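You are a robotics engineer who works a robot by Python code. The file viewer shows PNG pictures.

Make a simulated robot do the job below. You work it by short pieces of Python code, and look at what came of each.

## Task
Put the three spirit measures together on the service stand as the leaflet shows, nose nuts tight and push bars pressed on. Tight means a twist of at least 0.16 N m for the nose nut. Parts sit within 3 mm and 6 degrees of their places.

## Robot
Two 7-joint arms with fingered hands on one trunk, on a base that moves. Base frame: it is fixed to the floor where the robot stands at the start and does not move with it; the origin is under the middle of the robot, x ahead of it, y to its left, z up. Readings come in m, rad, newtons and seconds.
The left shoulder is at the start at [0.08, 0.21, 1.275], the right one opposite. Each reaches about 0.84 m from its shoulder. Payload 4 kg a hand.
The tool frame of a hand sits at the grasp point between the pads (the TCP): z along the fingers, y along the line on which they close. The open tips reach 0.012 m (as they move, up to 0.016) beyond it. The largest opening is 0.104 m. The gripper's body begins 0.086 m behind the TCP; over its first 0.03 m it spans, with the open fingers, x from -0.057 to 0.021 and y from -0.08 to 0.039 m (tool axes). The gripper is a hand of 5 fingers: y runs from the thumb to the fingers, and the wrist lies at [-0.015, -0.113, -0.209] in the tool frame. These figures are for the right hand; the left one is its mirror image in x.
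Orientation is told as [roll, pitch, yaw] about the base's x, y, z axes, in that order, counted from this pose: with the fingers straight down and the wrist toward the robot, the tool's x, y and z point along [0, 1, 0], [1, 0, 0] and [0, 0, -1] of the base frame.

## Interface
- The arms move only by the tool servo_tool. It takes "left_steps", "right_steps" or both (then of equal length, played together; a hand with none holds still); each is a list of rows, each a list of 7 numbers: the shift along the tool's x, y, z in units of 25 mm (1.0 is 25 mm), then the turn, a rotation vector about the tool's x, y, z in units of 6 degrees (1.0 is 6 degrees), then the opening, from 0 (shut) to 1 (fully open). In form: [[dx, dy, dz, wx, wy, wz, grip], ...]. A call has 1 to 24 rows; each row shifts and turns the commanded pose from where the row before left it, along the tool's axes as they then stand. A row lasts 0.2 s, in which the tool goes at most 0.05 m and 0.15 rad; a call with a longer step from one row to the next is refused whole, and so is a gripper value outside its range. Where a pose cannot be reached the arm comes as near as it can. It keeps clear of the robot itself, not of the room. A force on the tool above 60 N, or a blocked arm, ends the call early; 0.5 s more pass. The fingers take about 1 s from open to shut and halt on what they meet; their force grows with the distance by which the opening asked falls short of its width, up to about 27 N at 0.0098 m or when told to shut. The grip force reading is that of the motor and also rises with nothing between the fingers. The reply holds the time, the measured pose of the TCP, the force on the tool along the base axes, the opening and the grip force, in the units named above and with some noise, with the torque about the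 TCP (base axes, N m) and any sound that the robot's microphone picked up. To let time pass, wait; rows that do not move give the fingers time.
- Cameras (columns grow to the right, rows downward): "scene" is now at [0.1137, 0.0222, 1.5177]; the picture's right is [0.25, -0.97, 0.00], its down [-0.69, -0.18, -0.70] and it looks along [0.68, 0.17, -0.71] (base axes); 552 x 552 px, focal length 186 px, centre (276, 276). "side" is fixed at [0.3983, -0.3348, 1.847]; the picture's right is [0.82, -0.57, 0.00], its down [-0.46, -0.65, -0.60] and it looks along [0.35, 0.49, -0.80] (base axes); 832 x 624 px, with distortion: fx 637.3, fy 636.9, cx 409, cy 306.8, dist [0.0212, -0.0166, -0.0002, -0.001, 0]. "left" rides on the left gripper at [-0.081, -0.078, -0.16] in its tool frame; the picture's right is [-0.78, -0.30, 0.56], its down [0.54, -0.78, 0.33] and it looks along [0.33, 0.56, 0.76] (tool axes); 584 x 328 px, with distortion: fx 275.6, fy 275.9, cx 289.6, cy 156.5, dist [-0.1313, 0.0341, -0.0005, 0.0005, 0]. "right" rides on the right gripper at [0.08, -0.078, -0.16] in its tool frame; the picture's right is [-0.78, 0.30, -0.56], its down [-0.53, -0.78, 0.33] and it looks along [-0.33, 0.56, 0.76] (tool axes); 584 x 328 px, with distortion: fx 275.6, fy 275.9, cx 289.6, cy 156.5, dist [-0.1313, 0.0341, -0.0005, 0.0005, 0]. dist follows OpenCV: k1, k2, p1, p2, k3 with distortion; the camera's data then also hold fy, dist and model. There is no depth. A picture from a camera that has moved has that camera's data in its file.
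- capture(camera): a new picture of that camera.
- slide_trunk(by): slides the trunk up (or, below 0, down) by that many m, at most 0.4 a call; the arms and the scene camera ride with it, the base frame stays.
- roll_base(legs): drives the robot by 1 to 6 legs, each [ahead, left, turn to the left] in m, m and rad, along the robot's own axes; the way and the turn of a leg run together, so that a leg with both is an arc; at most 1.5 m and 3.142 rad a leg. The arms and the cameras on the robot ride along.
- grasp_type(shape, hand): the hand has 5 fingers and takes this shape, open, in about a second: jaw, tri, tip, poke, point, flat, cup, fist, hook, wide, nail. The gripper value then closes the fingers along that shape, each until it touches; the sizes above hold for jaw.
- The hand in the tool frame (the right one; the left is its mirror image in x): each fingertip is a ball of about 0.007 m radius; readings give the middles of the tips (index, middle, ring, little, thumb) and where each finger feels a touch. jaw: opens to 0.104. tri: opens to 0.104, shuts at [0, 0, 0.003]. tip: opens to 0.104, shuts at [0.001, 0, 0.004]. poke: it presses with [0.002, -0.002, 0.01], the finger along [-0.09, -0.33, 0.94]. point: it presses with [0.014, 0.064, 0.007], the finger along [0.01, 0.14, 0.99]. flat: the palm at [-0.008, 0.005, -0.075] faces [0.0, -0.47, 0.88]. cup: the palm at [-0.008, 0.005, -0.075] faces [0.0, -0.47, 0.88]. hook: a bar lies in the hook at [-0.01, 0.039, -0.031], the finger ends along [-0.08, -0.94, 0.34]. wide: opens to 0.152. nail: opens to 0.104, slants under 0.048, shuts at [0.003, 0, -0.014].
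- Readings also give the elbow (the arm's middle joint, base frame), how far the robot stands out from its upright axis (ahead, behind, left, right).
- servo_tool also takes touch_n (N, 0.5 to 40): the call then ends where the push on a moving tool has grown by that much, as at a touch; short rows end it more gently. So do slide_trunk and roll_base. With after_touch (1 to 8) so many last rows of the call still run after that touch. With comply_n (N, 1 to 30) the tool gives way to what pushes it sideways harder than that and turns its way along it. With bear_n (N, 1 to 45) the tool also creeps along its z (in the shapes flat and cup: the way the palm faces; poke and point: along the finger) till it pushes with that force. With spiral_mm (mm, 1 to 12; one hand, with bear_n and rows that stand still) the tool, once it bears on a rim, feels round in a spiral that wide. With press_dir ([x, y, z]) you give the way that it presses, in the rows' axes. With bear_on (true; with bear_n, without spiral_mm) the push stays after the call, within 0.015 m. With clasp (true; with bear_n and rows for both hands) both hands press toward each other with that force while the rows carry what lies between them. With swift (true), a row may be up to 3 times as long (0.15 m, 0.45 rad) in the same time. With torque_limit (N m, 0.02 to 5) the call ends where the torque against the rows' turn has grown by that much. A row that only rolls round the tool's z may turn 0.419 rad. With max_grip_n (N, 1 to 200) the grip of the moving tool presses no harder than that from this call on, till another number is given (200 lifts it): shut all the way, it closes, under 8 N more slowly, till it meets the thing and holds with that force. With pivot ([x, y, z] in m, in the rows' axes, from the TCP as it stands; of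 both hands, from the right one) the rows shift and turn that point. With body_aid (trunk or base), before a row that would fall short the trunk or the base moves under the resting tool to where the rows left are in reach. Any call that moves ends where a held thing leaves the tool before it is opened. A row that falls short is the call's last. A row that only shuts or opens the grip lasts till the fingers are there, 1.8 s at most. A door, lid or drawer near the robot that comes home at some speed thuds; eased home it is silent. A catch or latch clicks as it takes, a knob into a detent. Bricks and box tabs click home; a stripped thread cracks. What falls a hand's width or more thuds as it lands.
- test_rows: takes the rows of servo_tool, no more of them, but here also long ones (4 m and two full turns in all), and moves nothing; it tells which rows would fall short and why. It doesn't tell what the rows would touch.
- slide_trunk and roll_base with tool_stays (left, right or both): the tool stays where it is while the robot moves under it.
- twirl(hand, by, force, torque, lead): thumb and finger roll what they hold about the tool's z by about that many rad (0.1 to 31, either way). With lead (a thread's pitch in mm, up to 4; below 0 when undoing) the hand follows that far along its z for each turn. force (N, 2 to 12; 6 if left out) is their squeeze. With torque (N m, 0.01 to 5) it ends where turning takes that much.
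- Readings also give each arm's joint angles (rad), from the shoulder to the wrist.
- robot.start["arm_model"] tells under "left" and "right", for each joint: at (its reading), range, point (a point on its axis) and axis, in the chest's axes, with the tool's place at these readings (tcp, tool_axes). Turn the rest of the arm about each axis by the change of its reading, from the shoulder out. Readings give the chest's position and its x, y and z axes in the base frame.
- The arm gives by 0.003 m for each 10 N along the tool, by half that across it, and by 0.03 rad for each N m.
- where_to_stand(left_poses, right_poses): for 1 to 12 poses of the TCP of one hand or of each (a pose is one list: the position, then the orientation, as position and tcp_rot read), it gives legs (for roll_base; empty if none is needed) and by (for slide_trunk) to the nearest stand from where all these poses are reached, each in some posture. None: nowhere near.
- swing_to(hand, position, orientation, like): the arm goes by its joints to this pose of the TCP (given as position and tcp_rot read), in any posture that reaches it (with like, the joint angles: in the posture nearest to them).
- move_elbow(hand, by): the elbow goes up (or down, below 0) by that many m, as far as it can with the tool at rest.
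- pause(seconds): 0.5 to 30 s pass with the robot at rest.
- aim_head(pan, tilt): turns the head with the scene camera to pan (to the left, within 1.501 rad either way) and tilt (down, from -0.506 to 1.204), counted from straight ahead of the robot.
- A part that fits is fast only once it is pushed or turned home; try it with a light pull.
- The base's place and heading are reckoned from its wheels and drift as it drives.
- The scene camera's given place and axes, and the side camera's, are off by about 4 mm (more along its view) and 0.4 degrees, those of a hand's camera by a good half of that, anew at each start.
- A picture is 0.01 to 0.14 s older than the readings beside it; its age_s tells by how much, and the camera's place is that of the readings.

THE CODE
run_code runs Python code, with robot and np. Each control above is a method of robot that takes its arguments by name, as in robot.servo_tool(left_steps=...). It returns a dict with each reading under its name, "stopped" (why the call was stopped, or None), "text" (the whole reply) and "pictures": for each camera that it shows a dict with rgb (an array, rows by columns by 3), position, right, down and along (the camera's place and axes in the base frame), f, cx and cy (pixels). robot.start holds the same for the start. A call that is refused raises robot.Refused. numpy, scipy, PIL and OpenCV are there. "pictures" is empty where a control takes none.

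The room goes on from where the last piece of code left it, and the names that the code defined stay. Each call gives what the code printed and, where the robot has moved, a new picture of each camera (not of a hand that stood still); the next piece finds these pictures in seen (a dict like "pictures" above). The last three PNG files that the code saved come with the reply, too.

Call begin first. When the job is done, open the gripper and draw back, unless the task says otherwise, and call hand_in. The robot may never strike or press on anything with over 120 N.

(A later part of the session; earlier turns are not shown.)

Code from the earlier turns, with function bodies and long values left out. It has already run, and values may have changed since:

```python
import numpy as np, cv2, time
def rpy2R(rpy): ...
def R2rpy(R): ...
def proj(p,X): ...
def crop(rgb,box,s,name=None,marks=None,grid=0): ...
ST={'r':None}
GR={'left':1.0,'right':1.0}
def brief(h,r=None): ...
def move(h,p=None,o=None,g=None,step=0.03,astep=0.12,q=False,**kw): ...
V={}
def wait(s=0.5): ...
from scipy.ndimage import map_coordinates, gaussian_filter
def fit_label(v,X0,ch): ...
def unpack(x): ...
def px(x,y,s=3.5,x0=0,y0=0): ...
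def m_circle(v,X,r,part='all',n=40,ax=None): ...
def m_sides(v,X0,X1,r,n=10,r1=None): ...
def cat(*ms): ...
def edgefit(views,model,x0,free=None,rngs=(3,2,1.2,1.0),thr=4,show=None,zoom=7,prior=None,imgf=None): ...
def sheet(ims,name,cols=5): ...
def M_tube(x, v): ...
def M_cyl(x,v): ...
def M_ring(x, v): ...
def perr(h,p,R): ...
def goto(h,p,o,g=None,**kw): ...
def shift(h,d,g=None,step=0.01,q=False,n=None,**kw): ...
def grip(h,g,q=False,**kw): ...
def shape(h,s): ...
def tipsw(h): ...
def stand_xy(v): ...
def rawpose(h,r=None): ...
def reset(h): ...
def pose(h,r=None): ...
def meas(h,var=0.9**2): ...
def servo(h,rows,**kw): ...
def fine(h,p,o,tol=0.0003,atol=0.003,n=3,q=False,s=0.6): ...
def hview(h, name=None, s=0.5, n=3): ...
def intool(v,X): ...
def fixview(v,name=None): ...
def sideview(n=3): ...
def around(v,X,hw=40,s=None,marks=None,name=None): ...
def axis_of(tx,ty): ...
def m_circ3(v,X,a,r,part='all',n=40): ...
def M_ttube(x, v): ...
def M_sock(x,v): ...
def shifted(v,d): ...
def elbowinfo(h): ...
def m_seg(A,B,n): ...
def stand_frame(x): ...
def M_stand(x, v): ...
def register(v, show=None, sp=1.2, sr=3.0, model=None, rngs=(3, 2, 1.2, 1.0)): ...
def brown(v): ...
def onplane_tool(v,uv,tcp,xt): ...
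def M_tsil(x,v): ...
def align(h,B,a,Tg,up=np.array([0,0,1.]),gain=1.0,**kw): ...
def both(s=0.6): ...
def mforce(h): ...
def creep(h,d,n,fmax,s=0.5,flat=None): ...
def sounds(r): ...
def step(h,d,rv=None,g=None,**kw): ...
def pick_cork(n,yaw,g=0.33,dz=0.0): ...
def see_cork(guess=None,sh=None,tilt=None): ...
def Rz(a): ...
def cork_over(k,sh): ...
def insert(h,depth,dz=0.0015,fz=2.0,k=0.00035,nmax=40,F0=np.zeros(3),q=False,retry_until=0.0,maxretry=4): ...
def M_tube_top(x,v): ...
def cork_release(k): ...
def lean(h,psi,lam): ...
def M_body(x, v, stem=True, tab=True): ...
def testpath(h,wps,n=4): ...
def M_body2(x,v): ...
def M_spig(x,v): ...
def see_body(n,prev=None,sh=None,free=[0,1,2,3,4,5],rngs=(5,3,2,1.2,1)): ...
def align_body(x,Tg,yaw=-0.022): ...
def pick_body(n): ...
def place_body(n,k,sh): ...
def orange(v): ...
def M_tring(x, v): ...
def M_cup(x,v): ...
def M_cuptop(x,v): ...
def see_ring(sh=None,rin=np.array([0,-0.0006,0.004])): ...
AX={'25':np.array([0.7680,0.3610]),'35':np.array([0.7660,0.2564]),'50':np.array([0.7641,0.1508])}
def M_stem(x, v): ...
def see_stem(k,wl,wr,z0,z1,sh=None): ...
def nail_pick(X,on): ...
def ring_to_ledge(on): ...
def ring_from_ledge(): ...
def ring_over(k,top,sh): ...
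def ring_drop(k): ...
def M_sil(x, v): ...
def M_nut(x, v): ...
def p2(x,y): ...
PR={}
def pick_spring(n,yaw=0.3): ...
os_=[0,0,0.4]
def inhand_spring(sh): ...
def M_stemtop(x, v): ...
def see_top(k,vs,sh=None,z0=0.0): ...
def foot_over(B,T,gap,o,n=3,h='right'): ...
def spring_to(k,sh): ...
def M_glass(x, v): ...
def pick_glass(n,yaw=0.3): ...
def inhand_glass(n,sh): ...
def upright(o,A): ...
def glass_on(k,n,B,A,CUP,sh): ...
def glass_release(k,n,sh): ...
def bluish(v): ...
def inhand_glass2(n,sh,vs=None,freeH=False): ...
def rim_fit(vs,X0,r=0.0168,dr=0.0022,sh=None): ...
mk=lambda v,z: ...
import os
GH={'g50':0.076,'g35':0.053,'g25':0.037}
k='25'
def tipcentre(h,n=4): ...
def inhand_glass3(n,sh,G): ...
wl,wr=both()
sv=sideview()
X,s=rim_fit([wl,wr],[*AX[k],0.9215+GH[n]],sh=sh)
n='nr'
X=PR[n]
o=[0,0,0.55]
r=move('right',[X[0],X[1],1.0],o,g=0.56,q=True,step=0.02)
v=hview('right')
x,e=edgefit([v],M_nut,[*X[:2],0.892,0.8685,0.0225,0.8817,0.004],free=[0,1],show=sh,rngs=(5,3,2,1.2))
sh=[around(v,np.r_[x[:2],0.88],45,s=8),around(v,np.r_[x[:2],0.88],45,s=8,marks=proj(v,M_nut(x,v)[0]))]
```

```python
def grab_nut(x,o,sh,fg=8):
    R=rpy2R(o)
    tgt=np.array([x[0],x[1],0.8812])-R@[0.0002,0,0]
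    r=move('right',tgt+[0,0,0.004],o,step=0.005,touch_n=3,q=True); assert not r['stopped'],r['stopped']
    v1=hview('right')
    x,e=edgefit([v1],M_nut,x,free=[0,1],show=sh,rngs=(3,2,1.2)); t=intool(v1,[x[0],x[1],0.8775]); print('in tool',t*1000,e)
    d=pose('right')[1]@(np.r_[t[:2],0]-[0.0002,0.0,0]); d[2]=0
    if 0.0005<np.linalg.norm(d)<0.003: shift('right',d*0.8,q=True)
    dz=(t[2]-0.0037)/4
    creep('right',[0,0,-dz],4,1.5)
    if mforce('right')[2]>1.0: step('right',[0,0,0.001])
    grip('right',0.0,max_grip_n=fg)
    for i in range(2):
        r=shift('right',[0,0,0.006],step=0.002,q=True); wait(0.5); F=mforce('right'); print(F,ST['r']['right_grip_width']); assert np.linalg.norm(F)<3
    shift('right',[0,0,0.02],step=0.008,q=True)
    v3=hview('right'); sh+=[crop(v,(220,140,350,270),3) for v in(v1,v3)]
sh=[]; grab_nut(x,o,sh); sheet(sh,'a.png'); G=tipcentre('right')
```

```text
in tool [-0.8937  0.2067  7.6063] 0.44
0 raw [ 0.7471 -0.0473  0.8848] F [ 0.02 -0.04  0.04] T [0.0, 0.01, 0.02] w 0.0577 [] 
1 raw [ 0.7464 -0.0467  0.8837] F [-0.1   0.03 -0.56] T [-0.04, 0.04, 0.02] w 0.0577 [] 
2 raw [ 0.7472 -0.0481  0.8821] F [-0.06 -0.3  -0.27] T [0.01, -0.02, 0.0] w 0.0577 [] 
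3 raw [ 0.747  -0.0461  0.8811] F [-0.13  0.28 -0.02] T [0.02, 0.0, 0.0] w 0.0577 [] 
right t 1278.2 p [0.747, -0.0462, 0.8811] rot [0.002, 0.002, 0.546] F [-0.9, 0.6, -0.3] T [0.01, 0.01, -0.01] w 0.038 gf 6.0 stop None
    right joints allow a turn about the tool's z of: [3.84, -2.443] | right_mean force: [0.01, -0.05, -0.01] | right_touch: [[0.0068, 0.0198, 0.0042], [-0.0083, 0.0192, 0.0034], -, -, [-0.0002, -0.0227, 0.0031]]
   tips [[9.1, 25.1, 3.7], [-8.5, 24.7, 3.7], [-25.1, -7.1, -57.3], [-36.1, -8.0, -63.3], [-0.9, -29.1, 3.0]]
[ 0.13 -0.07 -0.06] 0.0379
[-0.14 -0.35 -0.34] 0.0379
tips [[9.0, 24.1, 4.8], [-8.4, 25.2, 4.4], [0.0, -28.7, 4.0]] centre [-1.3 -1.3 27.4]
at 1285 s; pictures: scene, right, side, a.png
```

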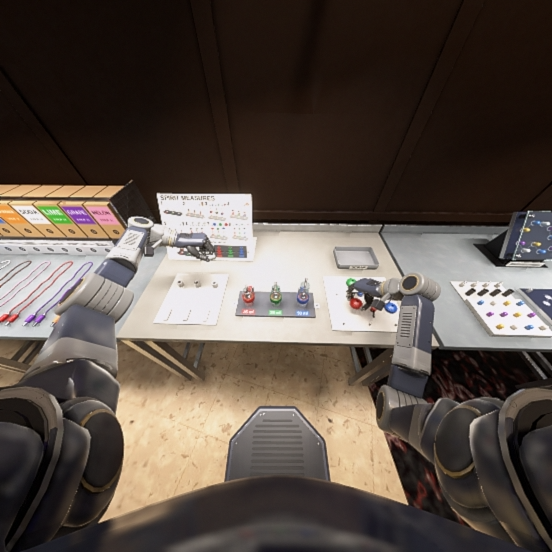

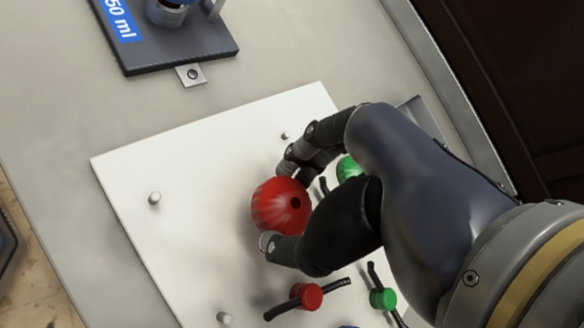

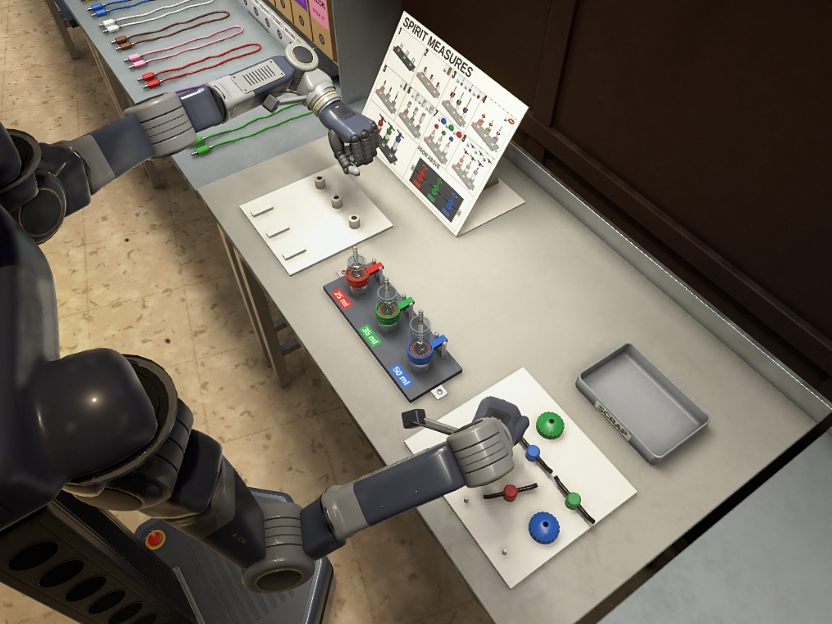

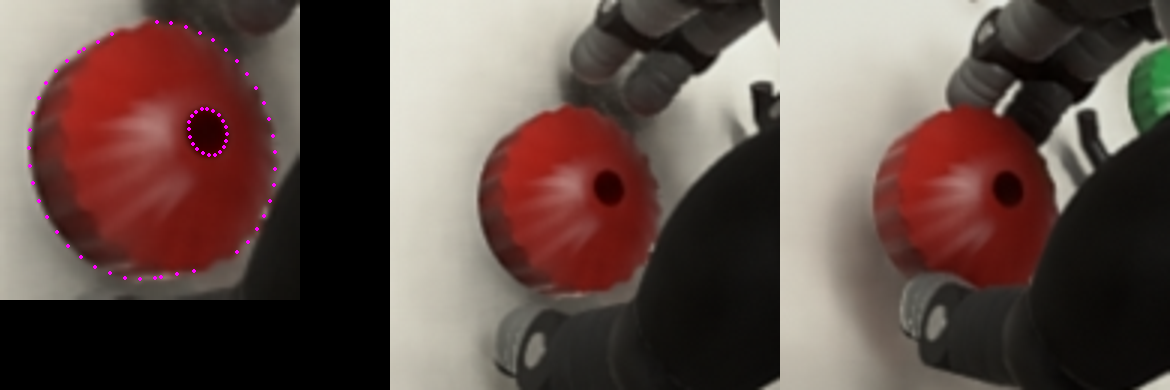

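```python
def M_nut3(x,v): # bottom centre xyz, tilt/10 x2, r, hshoulder, htop
    b=np.array(x[:3]);a=axis_of(x[3]*10,x[4]*10)
    return cat(m_circ3(v,b+a*x[7],a,0.004,'all',n=20),m_circ3(v,b+a*x[6],a,x[5],'back'),m_sides(v,b,b+a*x[6],x[5],n=3),m_circ3(v,b,a,x[5],'front'))
def nutimg(v):
    f=v['rgb'].astype(float); s=(f.max(2)-f.min(2))/(f.max(2)+15)*200
    return np.stack([gaussian_filter(s,0.5),gaussian_filter(f.max(2),0.5)*0.5])
def inhand_nut(sh,G):
    wl,wr=both(); p,R=wr['tcp']; b=p+R@np.r_[0.0002,G[1],0.0127]; a=-R[:,2]
    def pr(x):
        a=axis_of(x[3]*10,x[4]*10); g=intool(wr,x[:3]+a*0.009); return (g-[0.0002,G[1],0.0037])*1000/np.array([1.0,0.7,1.0])
    x,e=edgefit([wl,wr],M_nut3,[*b,a[0]/10,a[1]/10,0.0222,0.0132,0.0235],free=[0,1,2,3,4],show=sh,rngs=(3,2,1.5,1.2),prior=pr,thr=8,imgf=nutimg)
    B=intool(wr,x[:3]); a=axis_of(x[3]*10,x[4]*10); A=R.T@a; print('nut bottom in tool',B*1000,'axis',A,'hole top',(B+A*0.0235)*1000,e)
    return B,A,wl,wr
k='25'
r=move('right',[0.76,-0.04,1.075],os_,q=True,step=0.02); assert not r['stopped']
r=move('right',[0.835,0.05,1.075],os_,q=True,step=0.02); assert not r['stopped']
r=move('right',[0.84,AX[k][1]-0.02,1.075],os_,q=True,step=0.02); assert not r['stopped']
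r=move('right',[0.84,AX[k][1]-0.01,1.0],os_,q=True,step=0.015,touch_n=4); assert not r['stopped']
sh=[]; B,A,wl,wr=inhand_nut(sh,G); T=see_top(k,[wl,wr],sh,z0=0.035)
sheet(sh,'a.png'); brief('right')
```

```text
nut bottom in tool [-0.7941 -1.6254 11.767 ] axis [-0.0027  0.0072 -1.    ] hole top [ -0.857   -1.456  -11.7323] 0.46
stem top [0.7681 0.3611 0.9956] base [0.7681 0.361 ] 0.52
right t 1296.9 p [0.8385, 0.3513, 1.0005] rot [0.003, 0.001, 0.399] F [0.6, 0.9, -0.4] T [0.04, -0.01, 0.04] w 0.0369 gf 8.0 stop None
    right_mean force: [0.07, 0.03, -0.48] | right_touch: [[0.0067, 0.0199, 0.003], [-0.0082, 0.0199, 0.0029], -, -, [-0.0006, -0.023, 0.0028]]
at 1297 s; pictures: scene, right, side, a.png
```

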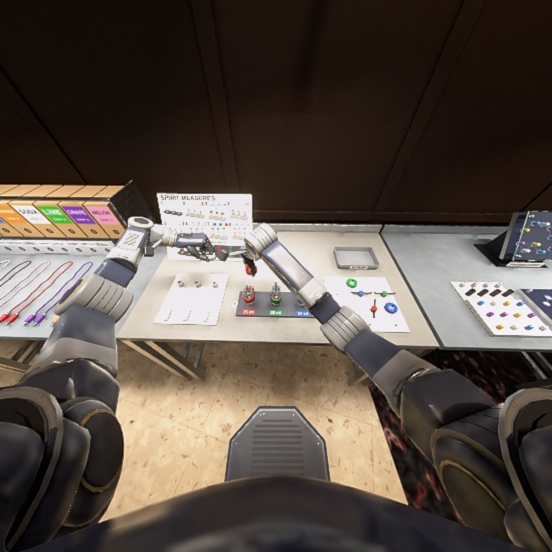

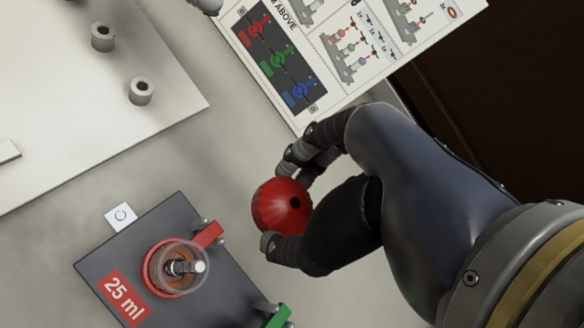

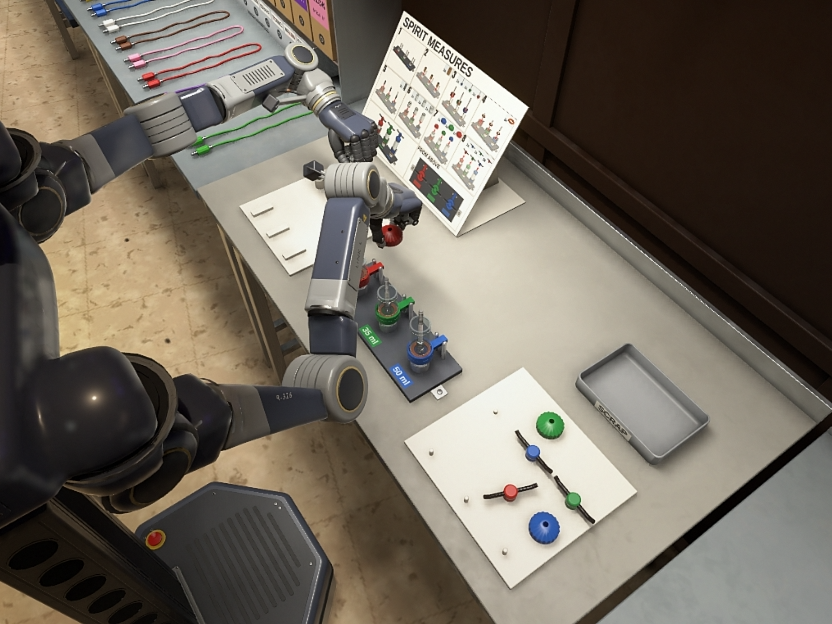

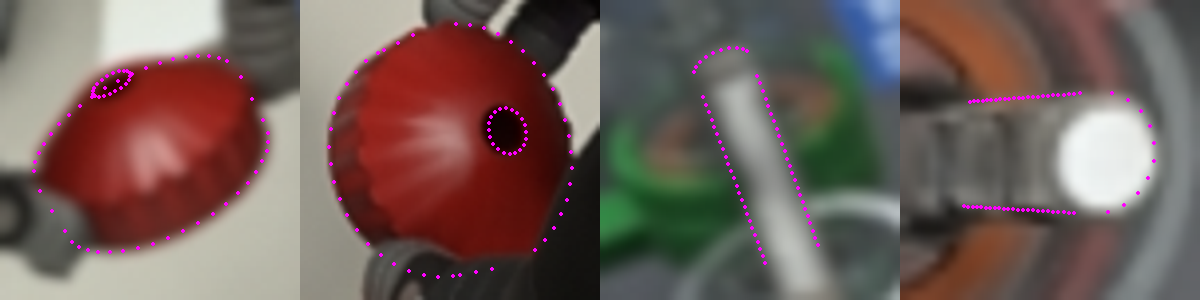

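```python
T=np.array([0.7680,0.3612,0.9953])
r=move('right',[0.84,AX[k][1]-0.01,T[2]+0.035],os_,q=True,step=0.015)
r=move('right',[T[0],T[1],T[2]+0.035],os_,q=True,step=0.015); assert not r['stopped']
w=foot_over(B,T,0.003,os_)
wl,wr=both(); sh=[around(v,T+[0,0,0.005],40,s=6) for v in(wl,wr)]
res=insert('right',0.030,dz=0.001,fz=1.8,retry_until=0.0,F0=np.array([0,0,-0.3])); print(res)
wl,wr=both(); p,R=wr['tcp']; print('nut bottom',p+R@B)
sh+=[around(v,T,40,s=6) for v in(wl,wr)]
sheet(sh,'a.png',cols=2)
```

```text
off [0.  0.7 0.8] (array([ 0.2, -0.8, -2.7, -0.3, -3.8,  0.1]), 0.27)
  off [-0.3  0.5 -0.2] (array([ 0.5, -1.1, -2.4, -0.6, -3.6,  0. ]), 0.25)
  off [ 0.7  0.5 -0.1] (array([-0.3, -1.4, -2.6, -1.2, -5.1,  1. ]), 0.27)
0 done 0.0 z 1.0126 F [-0.   0.5 -0.3]
1 done 1.0 z 1.0115 F [0.4 0.  0.4]
2 done 2.0 z 1.0104 F [-0.1 -0.   0.4]
3 done 3.0 z 1.0090 F [ 0.4  0.  -0.1]
4 done 4.0 z 1.0091 F [ 0.2 -0.2  0.1]
5 done 5.0 z 1.0083 F [-0.   0.   0.2]
6 done 6.0 z 1.0067 F [0.3 0.1 0.1]
7 done 7.0 z 1.0047 F [ 0.2 -0.3  0.4]
8 done 8.0 z 1.0045 F [-0.3 -0.2  0.1]
9 done 9.0 z 1.0031 F [0.2 0.2 0.2]
10 done 10.0 z 1.0019 F [-0.  -0.2  0.2]
11 done 11.0 z 1.0010 F [ 0.  -0.1  0.2]
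12 done 12.0 z 1.0006 F [-0.2 -0.1  0.2]
13 done 13.0 z 0.9988 F [-0.3 -0.2  0.2]
14 done 14.0 z 0.9985 F [ 0.3 -0.   0.1]
15 done 15.0 z 0.9968 F [ 0.4  0.1 -0. ]
16 done 16.0 z 0.9954 F [ 0.1  0.1 -0.4]
17 done 17.0 z 0.9951 F [0.5 0.2 0.1]
18 done 18.0 z 0.9949 F [0.  0.1 0. ]
19 done 19.0 z 0.9934 F [ 0.4 -0.3  0.3]
20 done 20.0 z 0.9923 F [-0.5  0.3 -0.1]
21 done 21.0 z 0.9924 F [ 0.2 -0.4  0.4]
22 done 22.0 z 0.9913 F [0.1 0.  0.1]
23 done 23.0 z 0.9885 F [-0.2 -0.3 -0.1]
24 done 24.0 z 0.9878 F [-0.2 -0.2  0.4]
25 done 25.0 z 0.9875 F [0.  0.5 0. ]
26 done 26.0 z 0.9859 F [ 0.   0.3 -0. ]
27 done 27.0 z 0.9845 F [-0.5  0.2  0. ]
28 done 28.0 z 0.9843 F [-0.1 -0.   0.1]
29 done 29.0 z 0.9829 F [-0.   0.1  0.4]
30 done 30.0 z 0.9821 F [ 0.2 -0.4 -0.2]
('depth', 0.03)
nut bottom [0.7674 0.3619 0.9681]
at 1336 s; pictures: scene, right, side, a.png
```

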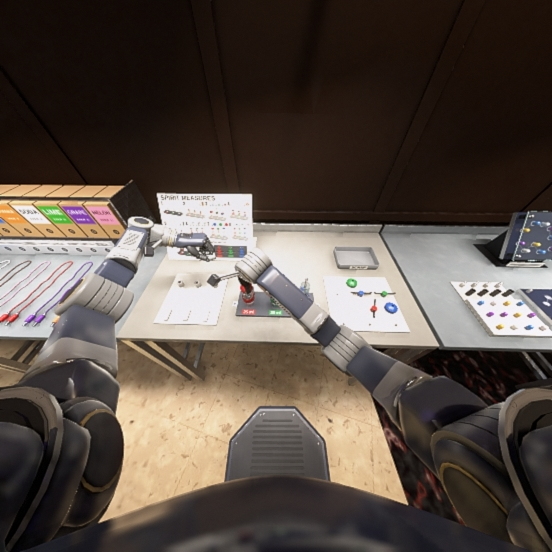

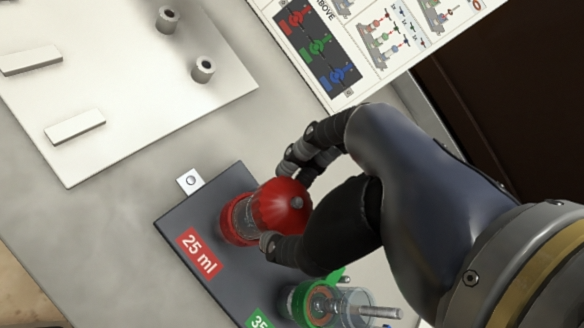

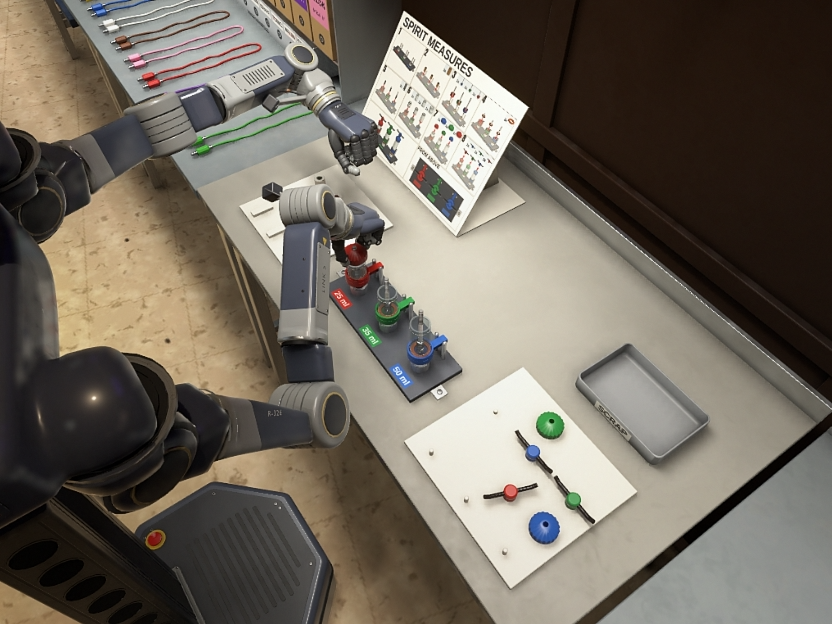

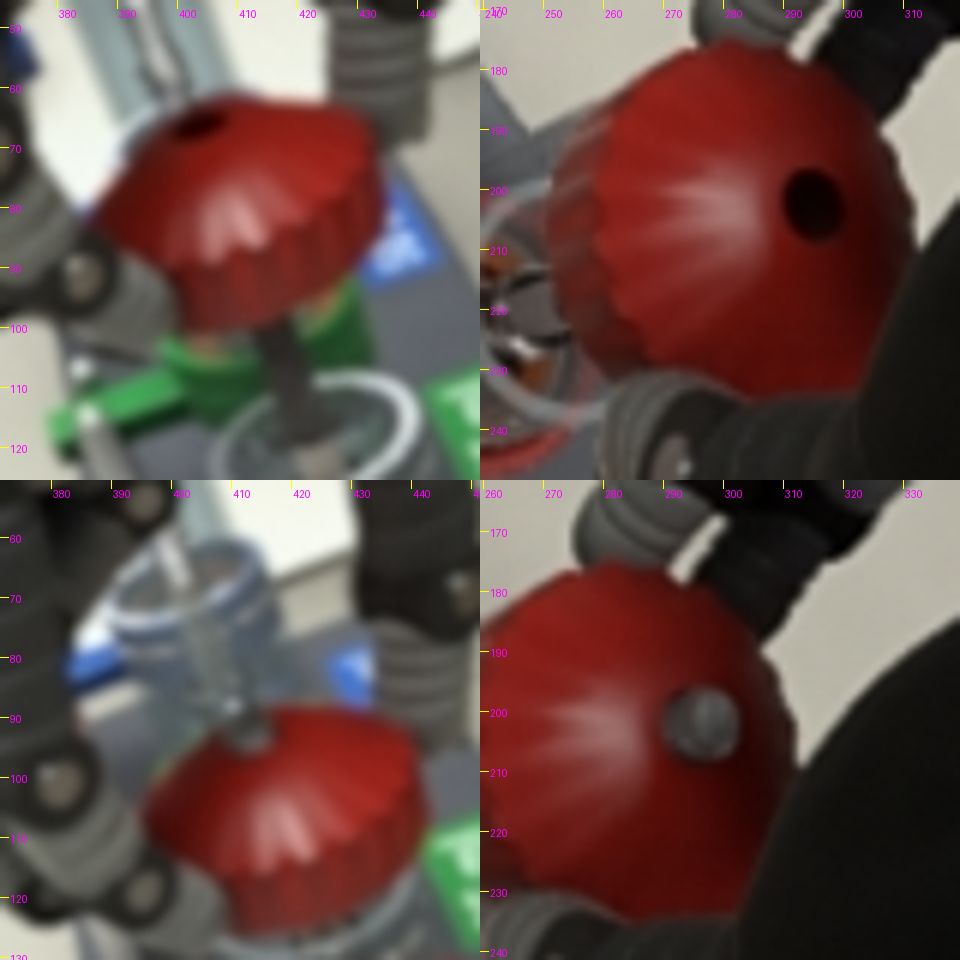

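```python
res=insert('right',0.016,dz=0.001,fz=1.8,retry_until=0.0,F0=np.array([0,0,-0.3])); print(res)
wl,wr=both(); p,R=wr['tcp']; print('nut bottom',p+R@B); brief('right')
sh=[around(v,T-[0,0,0.015],40,s=6) for v in(wl,wr)]
sheet(sh,'a.png',cols=2)
```

```text
0 done 0.0 z 0.9822 F [-0.5  0.2 -0.1]
1 done 1.0 z 0.9807 F [0.  0.2 0.2]
2 done 2.0 z 0.9803 F [0.4 0.1 0.1]
3 done 3.0 z 0.9798 F [ 0.3  0.  -0.1]
4 done 4.0 z 0.9799 F [0.  0.1 0.2]
5 done 5.0 z 0.9789 F [ 0.2 -0.1  0.4]
6 done 6.0 z 0.9773 F [-0.1 -0.1 -0.1]
7 done 7.0 z 0.9763 F [-0.2  0.2  0. ]
8 done 8.0 z 0.9750 F [ 0.1 -0.1  0. ]
9 done 9.0 z 0.9736 F [ 0.1  0.1 -0.8]
10 done 10.0 z 0.9731 F [0.3 0.  0.7]
11 done 11.0 z 0.9731 F [0.2 0.2 3. ]
('force', 0.011000000000000003)
nut bottom [0.7677 0.3622 0.9592]
right t 1347.1 p [0.7701, 0.3642, 0.9731] rot [0.003, -0.001, 0.399] F [0.0, -0.8, 4.0] T [-0.02, -0.02, 0.02] w 0.0375 gf 7.8 stop None
    right_mean force: [0.39, -0.15, 3.23] | right_touch: [[0.0067, 0.0192, 0.0039], [-0.0078, 0.0202, 0.0035], -, -, [-0.0005, -0.0233, 0.0031]]
at 1347 s; pictures: scene, right, side, a.png
```

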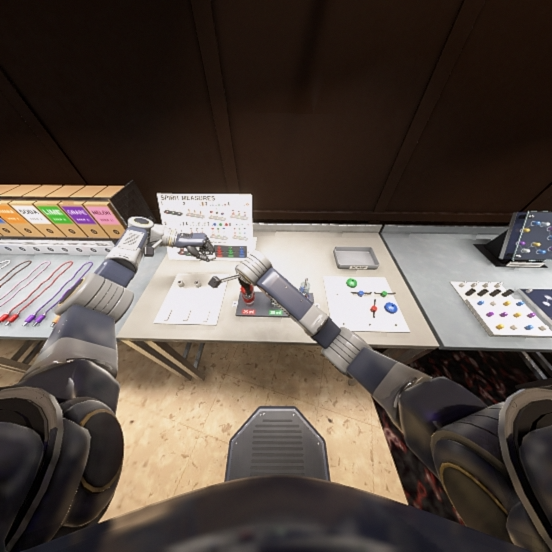

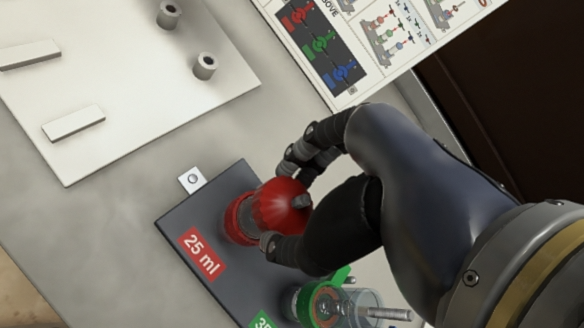

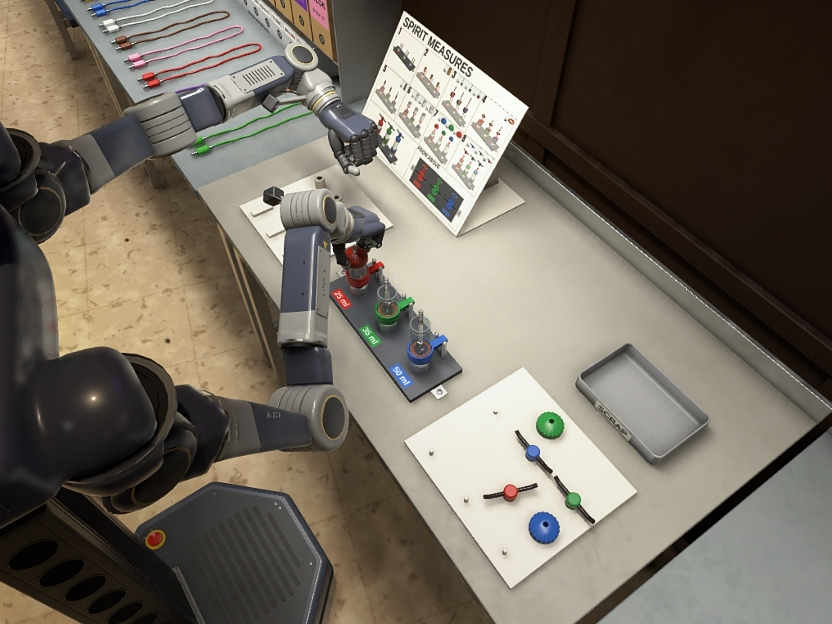

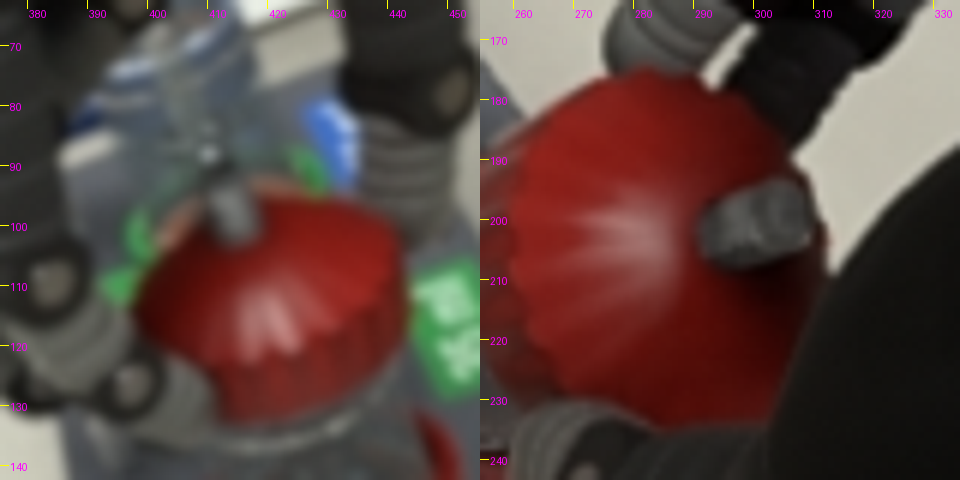

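```python
def turnrows(h,ang,n,C,dz=0.0):
    # turn about the tool z through tool point C
    a=ang/n; c=np.array([C[0],C[1],0]); d=c-Rz(a)@c+[0,0,dz/n]
    return [[*(d/0.025),0,0,a/np.radians(6),GR[h]] for i in range(n)]
for ang in(0.6,1.0,1.4,-1.0,-1.5,-2.0):
    print(ang,robot.test_rows(right_steps=turnrows('right',ang,8,B))['text'][:200])
def mtorque(h,n=3):
    Ts=[];Fs=[]
    for i in range(n): wait(0.5); Ts.append(ST['r'][h+'_wrist_torque']); Fs.append(mforce(h))
    return np.mean(Fs,0),np.mean(Ts,0)
print(mtorque('right'))
for i in range(4):
    r=servo('right',turnrows('right',0.1,1,B),torque_limit=0.2); print(r['stopped'],sounds(r)); F,Tq=mtorque('right',2); print(i,rawpose('right')[0],r['right_tcp_rot'],F.round(2),Tq.round(3))
print(ST['r']['text'])
```

```text
0.6 every row is in reach
right fingertips at the last pose, as now bent (base frame): [[0.796, 0.367, 0.967], [0.793, 0.349, 0.968], [0.761, 0.339, 1.036], [0.758, 0.328, 1.042], [0.742, 0.369, 0.968]]
1.0 every row is in reach
right fingertips at the last pose, as now bent (base frame): [[0.795, 0.356, 0.967], [0.786, 0.341, 0.968], [0.752, 0.343, 1.036], [0.745, 0.335, 1.042], [0.746, 0.379, 0.968]]
1.4 every row is in reach
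right fingertips at the last pose, as now bent (base frame): [[0.791, 0.346, 0.967], [0.776, 0.336, 0.968], [0.746, 0.351, 1.036], [0.736, 0.346, 1.042], [0.754, 0.386, 0.968]]
-1.0 every row is in reach
right fingertips at the last pose, as now bent (base frame): [[0.763, 0.39, 0.967], [0.781, 0.387, 0.968], [0.793, 0.356, 1.036], [0.803, 0.353, 1.042], [0.763, 0.336, 0.968]]
-1.5 every row is in reach
right fingertips at the last pose, as now bent (base frame): [[0.751, 0.383, 0.967], [0.768, 0.39, 0.968], [0.793, 0.369, 1.036], [0.804, 0.371, 1.042], [0.776, 0.336, 0.968]]
-2.0 every row is in reach
right fingertips at the last pose, as now bent (base frame): [[0.743, 0.373, 0.967], [0.754, 0.387, 0.968], [0.787, 0.38, 1.036], [0.795, 0.388, 1.042], [0.788, 0.344, 0.968]]
(array([ 0.1833, -0.1233,  2.6633]), array([-0.0067,  0.0167, -0.0067]))
None []
0 [0.7702 0.3641 0.9734] [-0.007, 0.001, 0.304] [0.15 0.2  2.46] [-0.015  0.005  0.055]
None []
1 [0.7707 0.364  0.9733] [-0.001, -0.001, 0.2] [-0.08  0.05  4.05] [-0.015  0.01   0.035]
None []
2 [0.7714 0.3641 0.9729] [-0.005, 0.001, 0.105] [-0.19  0.42  4.07] [0.015 0.015 0.04 ]
None []
3 [0.7717 0.3641 0.9728] [-0.004, 0.001, -0.001] [-0.37  0.2   4.1 ] [-0.01  0.02  0.01]
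time: 1354.7
left_position: [0.8667, 0.4909, 1.0207]
left_tcp_rot: [-0.151, -0.449, -1.298]
left_ft_force: [0.0, -0.4, 0.6]
left_mean force: [-0.06, -0.06, -0.02]
left_wrist_torque: [0.0, 0.01, 0.0]
left_grip_width: 0.0958
left_gripper_force: 0.1
left_shape: fist
left_fingertips: [[-0.0057, -0.0049, -0.0569], [0.0097, -0.0077, -0.0586], [0.0252, -0.0102, -0.0616], [0.037, -0.0102, -0.0668], [-0.0203, 0.0172, -0.0194]]
left_joint angles: [0.517, 1.311, -1.103, 0.246, 2.142, -1.644, -1.623]
left_elbow: [0.5664, 0.6171, 1.19]
right_position: [0.7717, 0.3641, 0.9728]
right_tcp_rot: [-0.004, 0.001, -0.001]
right_ft_force: [0.1, 0.2, 3.1]
right_mean force: [-0.49, 0.22, 4.31]
right_wrist_torque: [-0.01, 0.04, 0.02]
right_grip_width: 0.0364
right_gripper_force: 8.1
right_shape: tri
right_fingertips: [[0.0092, 0.0242, 0.0043], [-0.0085, 0.0246, 0.0042], [-0.0266, -0.0037, -0.0646], [-0.0376, -0.0043, -0.0716], [0.0001, -0.0292, 0.0033]]
right_touch: [[0.0058, 0.0201, 0.0039], [-0.0083, 0.0198, 0.0041], -, -, [-0.0001, -0.0232, 0.0026]]
right_joint angles: [-0.401, 0.815, -0.613, 1.26, -0.08, -1.567, 0.927]
right_elbow: [0.5193, 0.1076, 1.062]
trunk travel left (down, up): [-0.652, 0.188]
robot x, y, heading: [0.2462, 0.246, 0.005]
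stands out: [0.69, 0.27, 0.492, 0.293]
chest position: [0.2492, 0.2502, 1.2772]
chest axes: [[1.0, 0.0031, -0.0028], [-0.0031, 1.0, -0.0013], [0.0028, 0.0013, 1.0]]
head pan, tilt: [0.002, 0.85]
at 1355 s; pictures: scene, right, side
```

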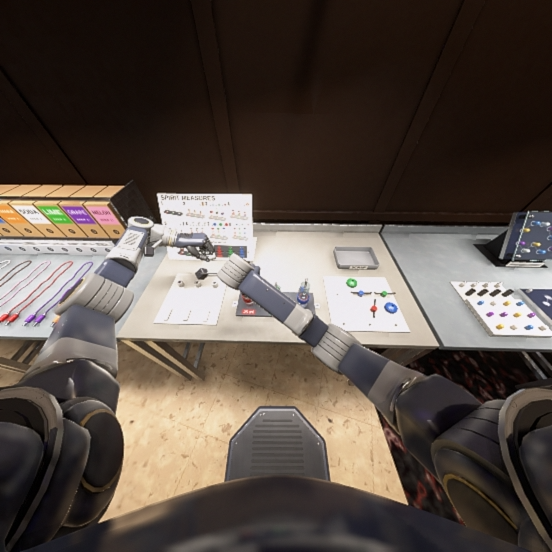

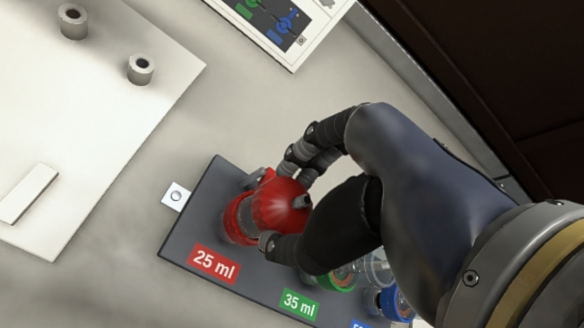

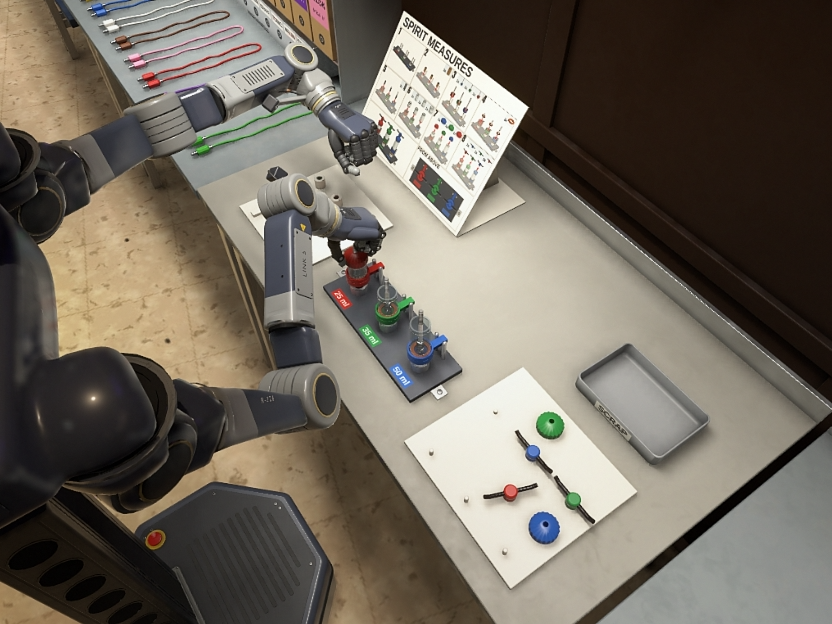

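```python
for i in range(3):
    r=servo('right',turnrows('right',0.15,2,B),torque_limit=0.2); print(r['stopped'],sounds(r)); F,Tq=mtorque('right',2); print(i,rawpose('right')[0],r['right_tcp_rot'],F.round(2),Tq.round(3))
for i in range(5):
    step('right',[0,0,0.0006]); F,Tq=mtorque('right',2); print('up',i,rawpose('right')[0],F.round(2),Tq.round(3))
    if F[2]<-1.5: break
wl,wr=both(); p,R=wr['tcp']; print('nut bottom',p+R@B)
sh=[around(v,T-[0,0,0.025],40,s=6) for v in(wl,wr)]
sheet(sh,'a.png',cols=2)
```

```text
None []
0 [0.7715 0.3642 0.9726] [-0.002, -0.007, -0.145] [-0.09 -0.08  4.03] [-0.005  0.025  0.01 ]
None []
1 [0.7708 0.3632 0.9726] [-0.004, -0.006, -0.296] [-0.44  0.32  4.05] [ 0.005  0.06  -0.015]
None []
2 [0.7708 0.3631 0.9727] [-0.005, -0.005, -0.448] [0.25 0.27 3.99] [0.02  0.    0.025]
up 0 [0.7714 0.3624 0.9732] [0.16 0.56 2.62] [-0.005  0.03   0.03 ]
up 1 [0.7715 0.3627 0.9732] [0.01 0.43 2.56] [0.045 0.03  0.035]
up 2 [0.77   0.3618 0.9737] [0.08 0.2  0.2 ] [ 0.015 -0.015  0.02 ]
up 3 [0.77   0.3618 0.9737] [0.18 0.2  0.03] [ 0.01  -0.01  -0.005]
up 4 [0.7702 0.3619 0.9738] [ 0.19  0.24 -0.33] [ 0.015  0.005 -0.005]
nut bottom [0.7681 0.3607 0.9607]
at 1368 s; pictures: scene, right, side, a.png
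```

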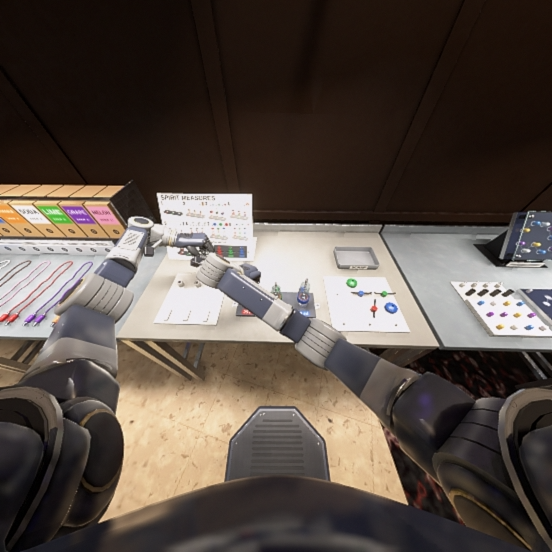

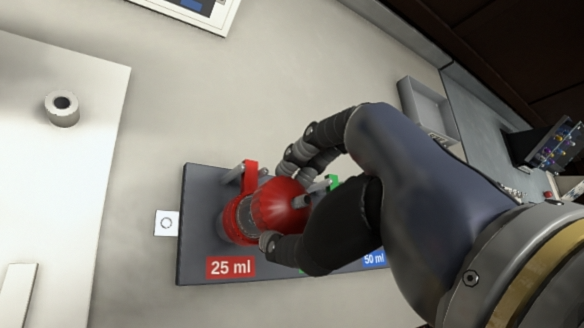

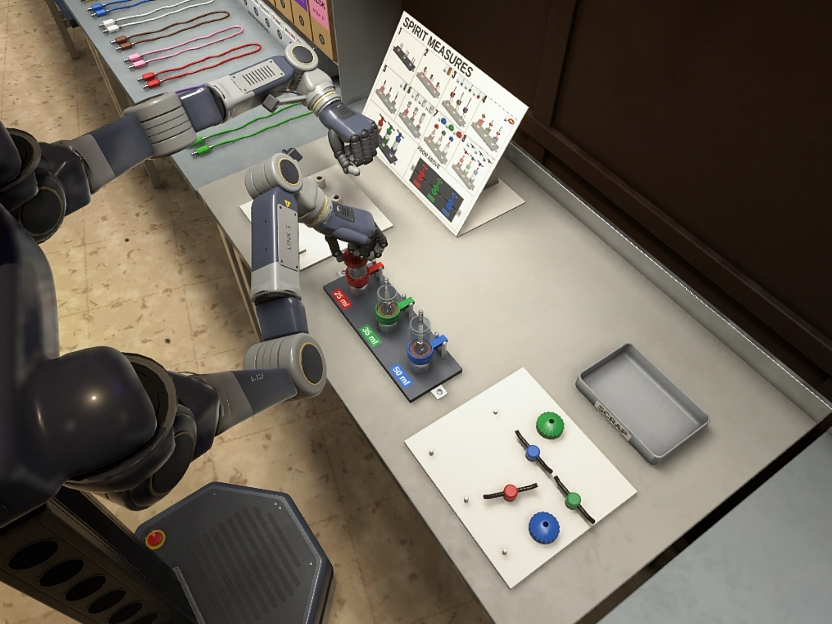

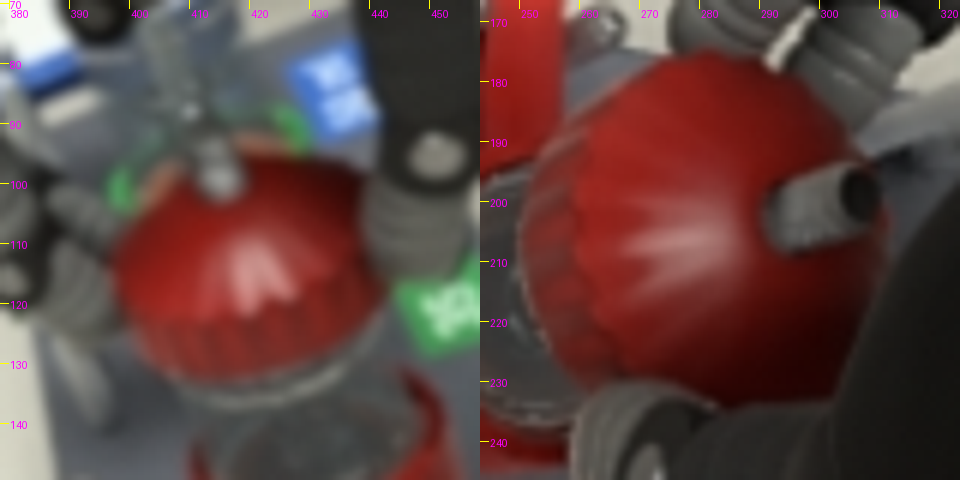

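```python
up=0
for i in range(4):
    step('right',[0,0,0.0007]); up+=0.0007; F,Tq=mtorque('right',2); print('up',i,rawpose('right')[0],F.round(2),Tq.round(3))
    if F[2]<-1.5: break
step('right',[0,0,-up]); print(mtorque('right',2))
```

```text
up 0 [0.7704 0.3611 0.9746] [-0.06  0.06 -1.32] [0.01 0.01 0.01]
up 1 [0.771  0.3625 0.9748] [-0.02  0.14 -0.78] [ 0.    -0.005  0.005]
up 2 [0.7689 0.3624 0.975 ] [-0.01  0.42 -1.06] [ 0.01  -0.005  0.03 ]
up 3 [0.7703 0.3633 0.9764] [ 0.17  0.23 -1.08] [0.04  0.    0.015]
(array([-0.045,  0.135, -1.015]), array([0.   , 0.01 , 0.005]))
at 1376 s; pictures: scene, side
```

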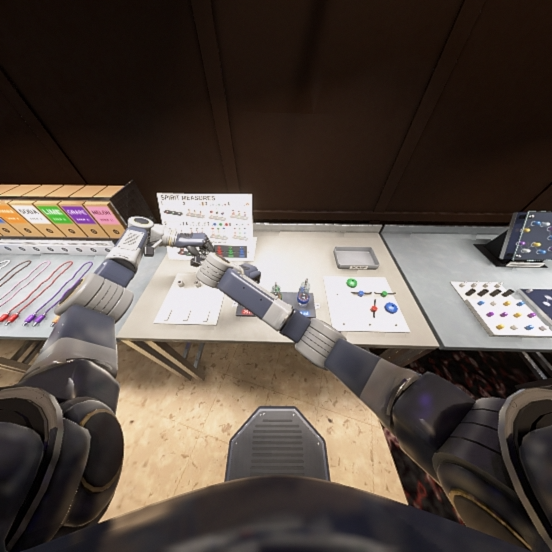

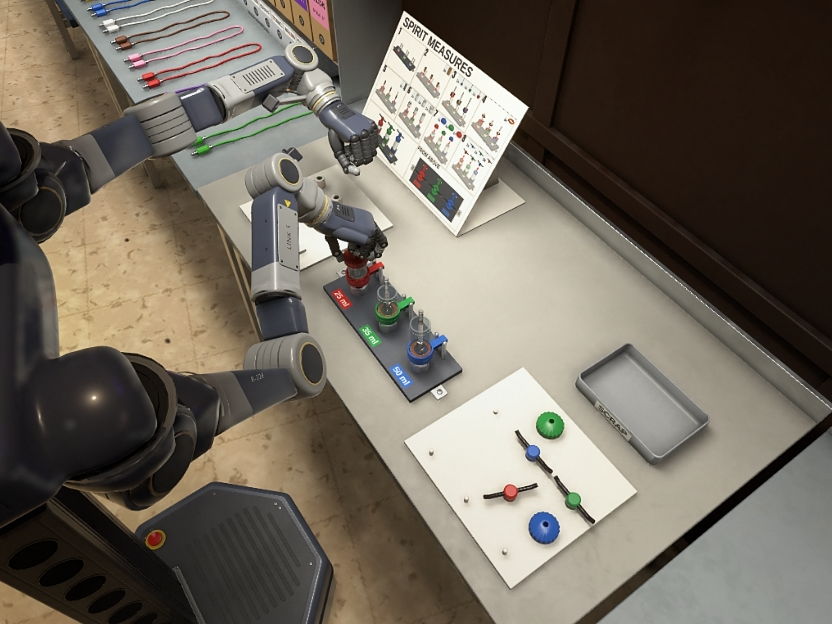

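```python
for i in range(8):
    step('right',[0,0,-0.0005]); F,Tq=mtorque('right',2); print('dn',i,rawpose('right')[0],F.round(2),Tq.round(3))
    if F[2]>1.0: break
wl,wr=both(); p,R=wr['tcp']; print('nut bottom',p+R@B)
C,e=edgefit([wl],M_cuptop,[*AX[k],0.9255],free=[2],rngs=(2,1.2,1)); print(C,e)
sh=[around(v,T-[0,0,0.05],55,s=6) for v in(wl,wr)]
sheet(sh,'a.png',cols=2)
```

```text
dn 0 [0.7712 0.3623 0.9732] [ 0.2  0.4 -1. ] [ 0.01  -0.01   0.005]
dn 1 [0.771  0.363  0.9734] [0.05 0.22 0.86] [0.04 0.   0.  ]
dn 2 [0.7705 0.3629 0.9741] [ 0.07 -0.04  2.  ] [0.015 0.01  0.01 ]
nut bottom [0.7678 0.3614 0.9602]
[0.768  0.361  0.9252] 0.26
at 1381 s; pictures: scene, side, a.png
```

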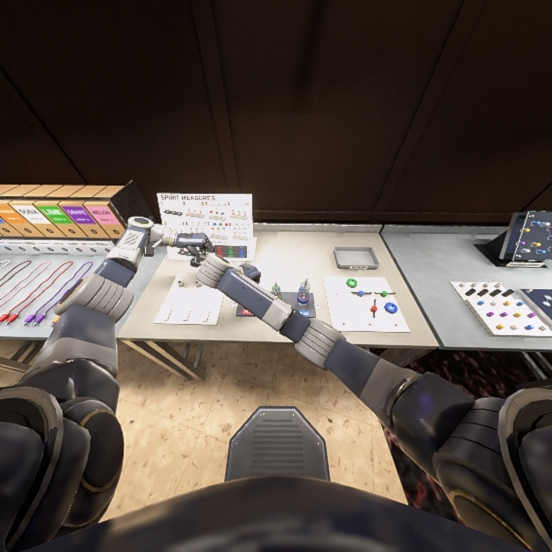

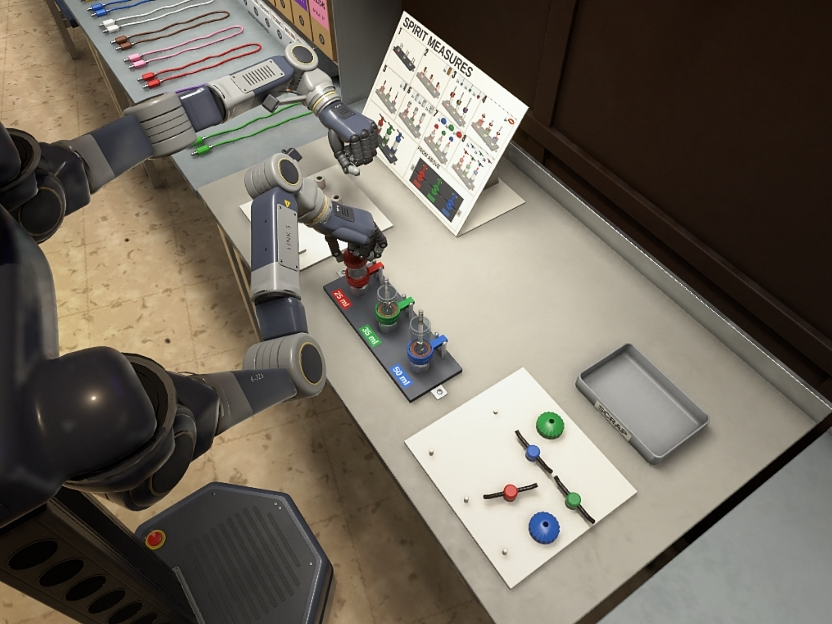

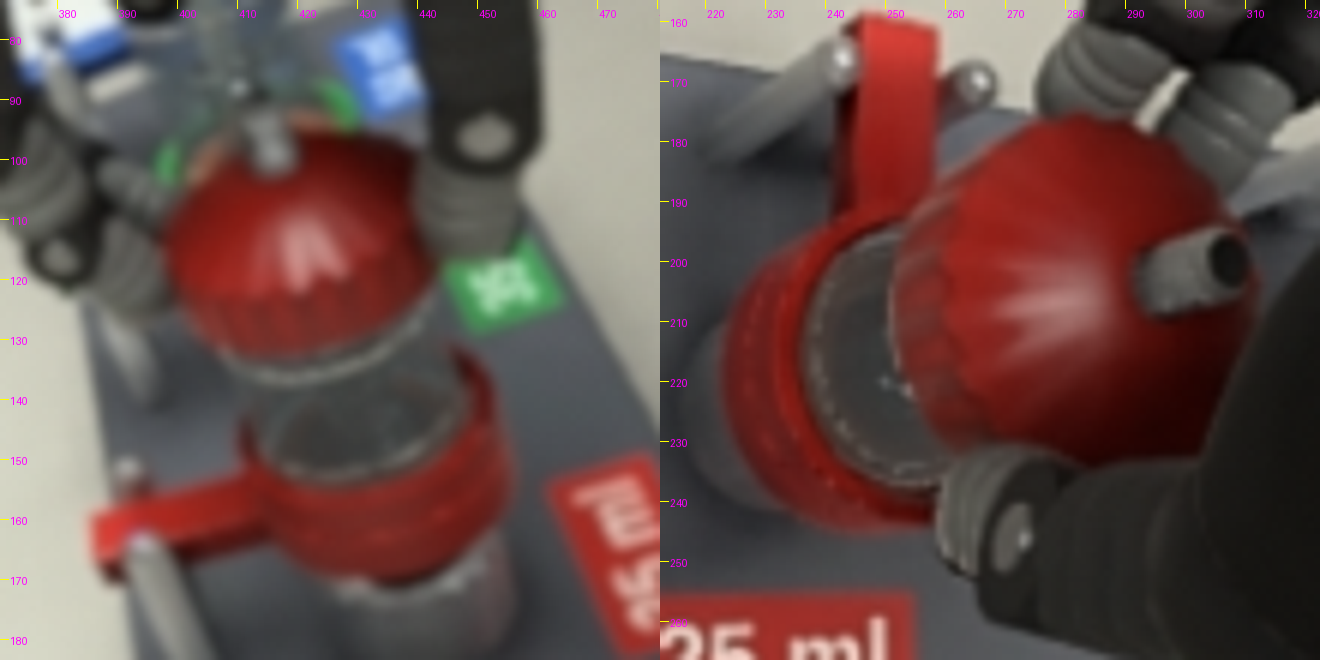

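```python
def yaw(h='right'): return R2rpy(pose(h)[1])[2]
def rewind(C,y0,g=0.53):
    grip('right',g,q=True)
    ang=yaw()-y0
    r=servo('right',turnrows('right',ang,max(1,int(np.ceil(abs(ang)/0.13))),C)); assert not r['stopped'],r['stopped']
def stroke(C,y0=1.0,y1=-0.35,tl=0.1,fg=6,da=0.08,pitch=0.0):
    rewind(C,y0); wait(0.5)
    grip('right',0.0,q=True,max_grip_n=fg); F,Tq=mtorque('right',2); s='grip F %s T %s w %.4f'%(F.round(1),Tq.round(2),ST['r']['right_grip_width'])
    ang=y0-y1; n=int(np.ceil(ang/da))
    r=servo('right',turnrows('right',ang,n,C,dz=pitch*ang/2/np.pi),torque_limit=tl); st=r['stopped']; snd=sounds(r)
    F,Tq=mtorque('right',2); print(s,'| end yaw %.2f z %.4f F %s T %s'%(rawpose('right')[1][1,1]*0+ST['r']['right_tcp_rot'][2],rawpose('right')[0][2],F.round(1),Tq.round(3)),st,snd)
    return st,F,Tq
step('right',[0,0,0.0004])
st,F,Tq=stroke(B)
wl,wr=both(); sheet([around(v,T-[0,0,0.05],55,s=6) for v in(wl,wr)],'a.png',cols=2)
```

```text
grip F [ 0.2 -0.1  0.1] T [ 0.02  0.   -0.01] w 0.0375 | end yaw -0.35 z 0.9731 F [ 0.4 -0.2  0.1] T [ 0.    -0.03   0.015] None []
at 1394 s; pictures: scene, right, side, a.png
```

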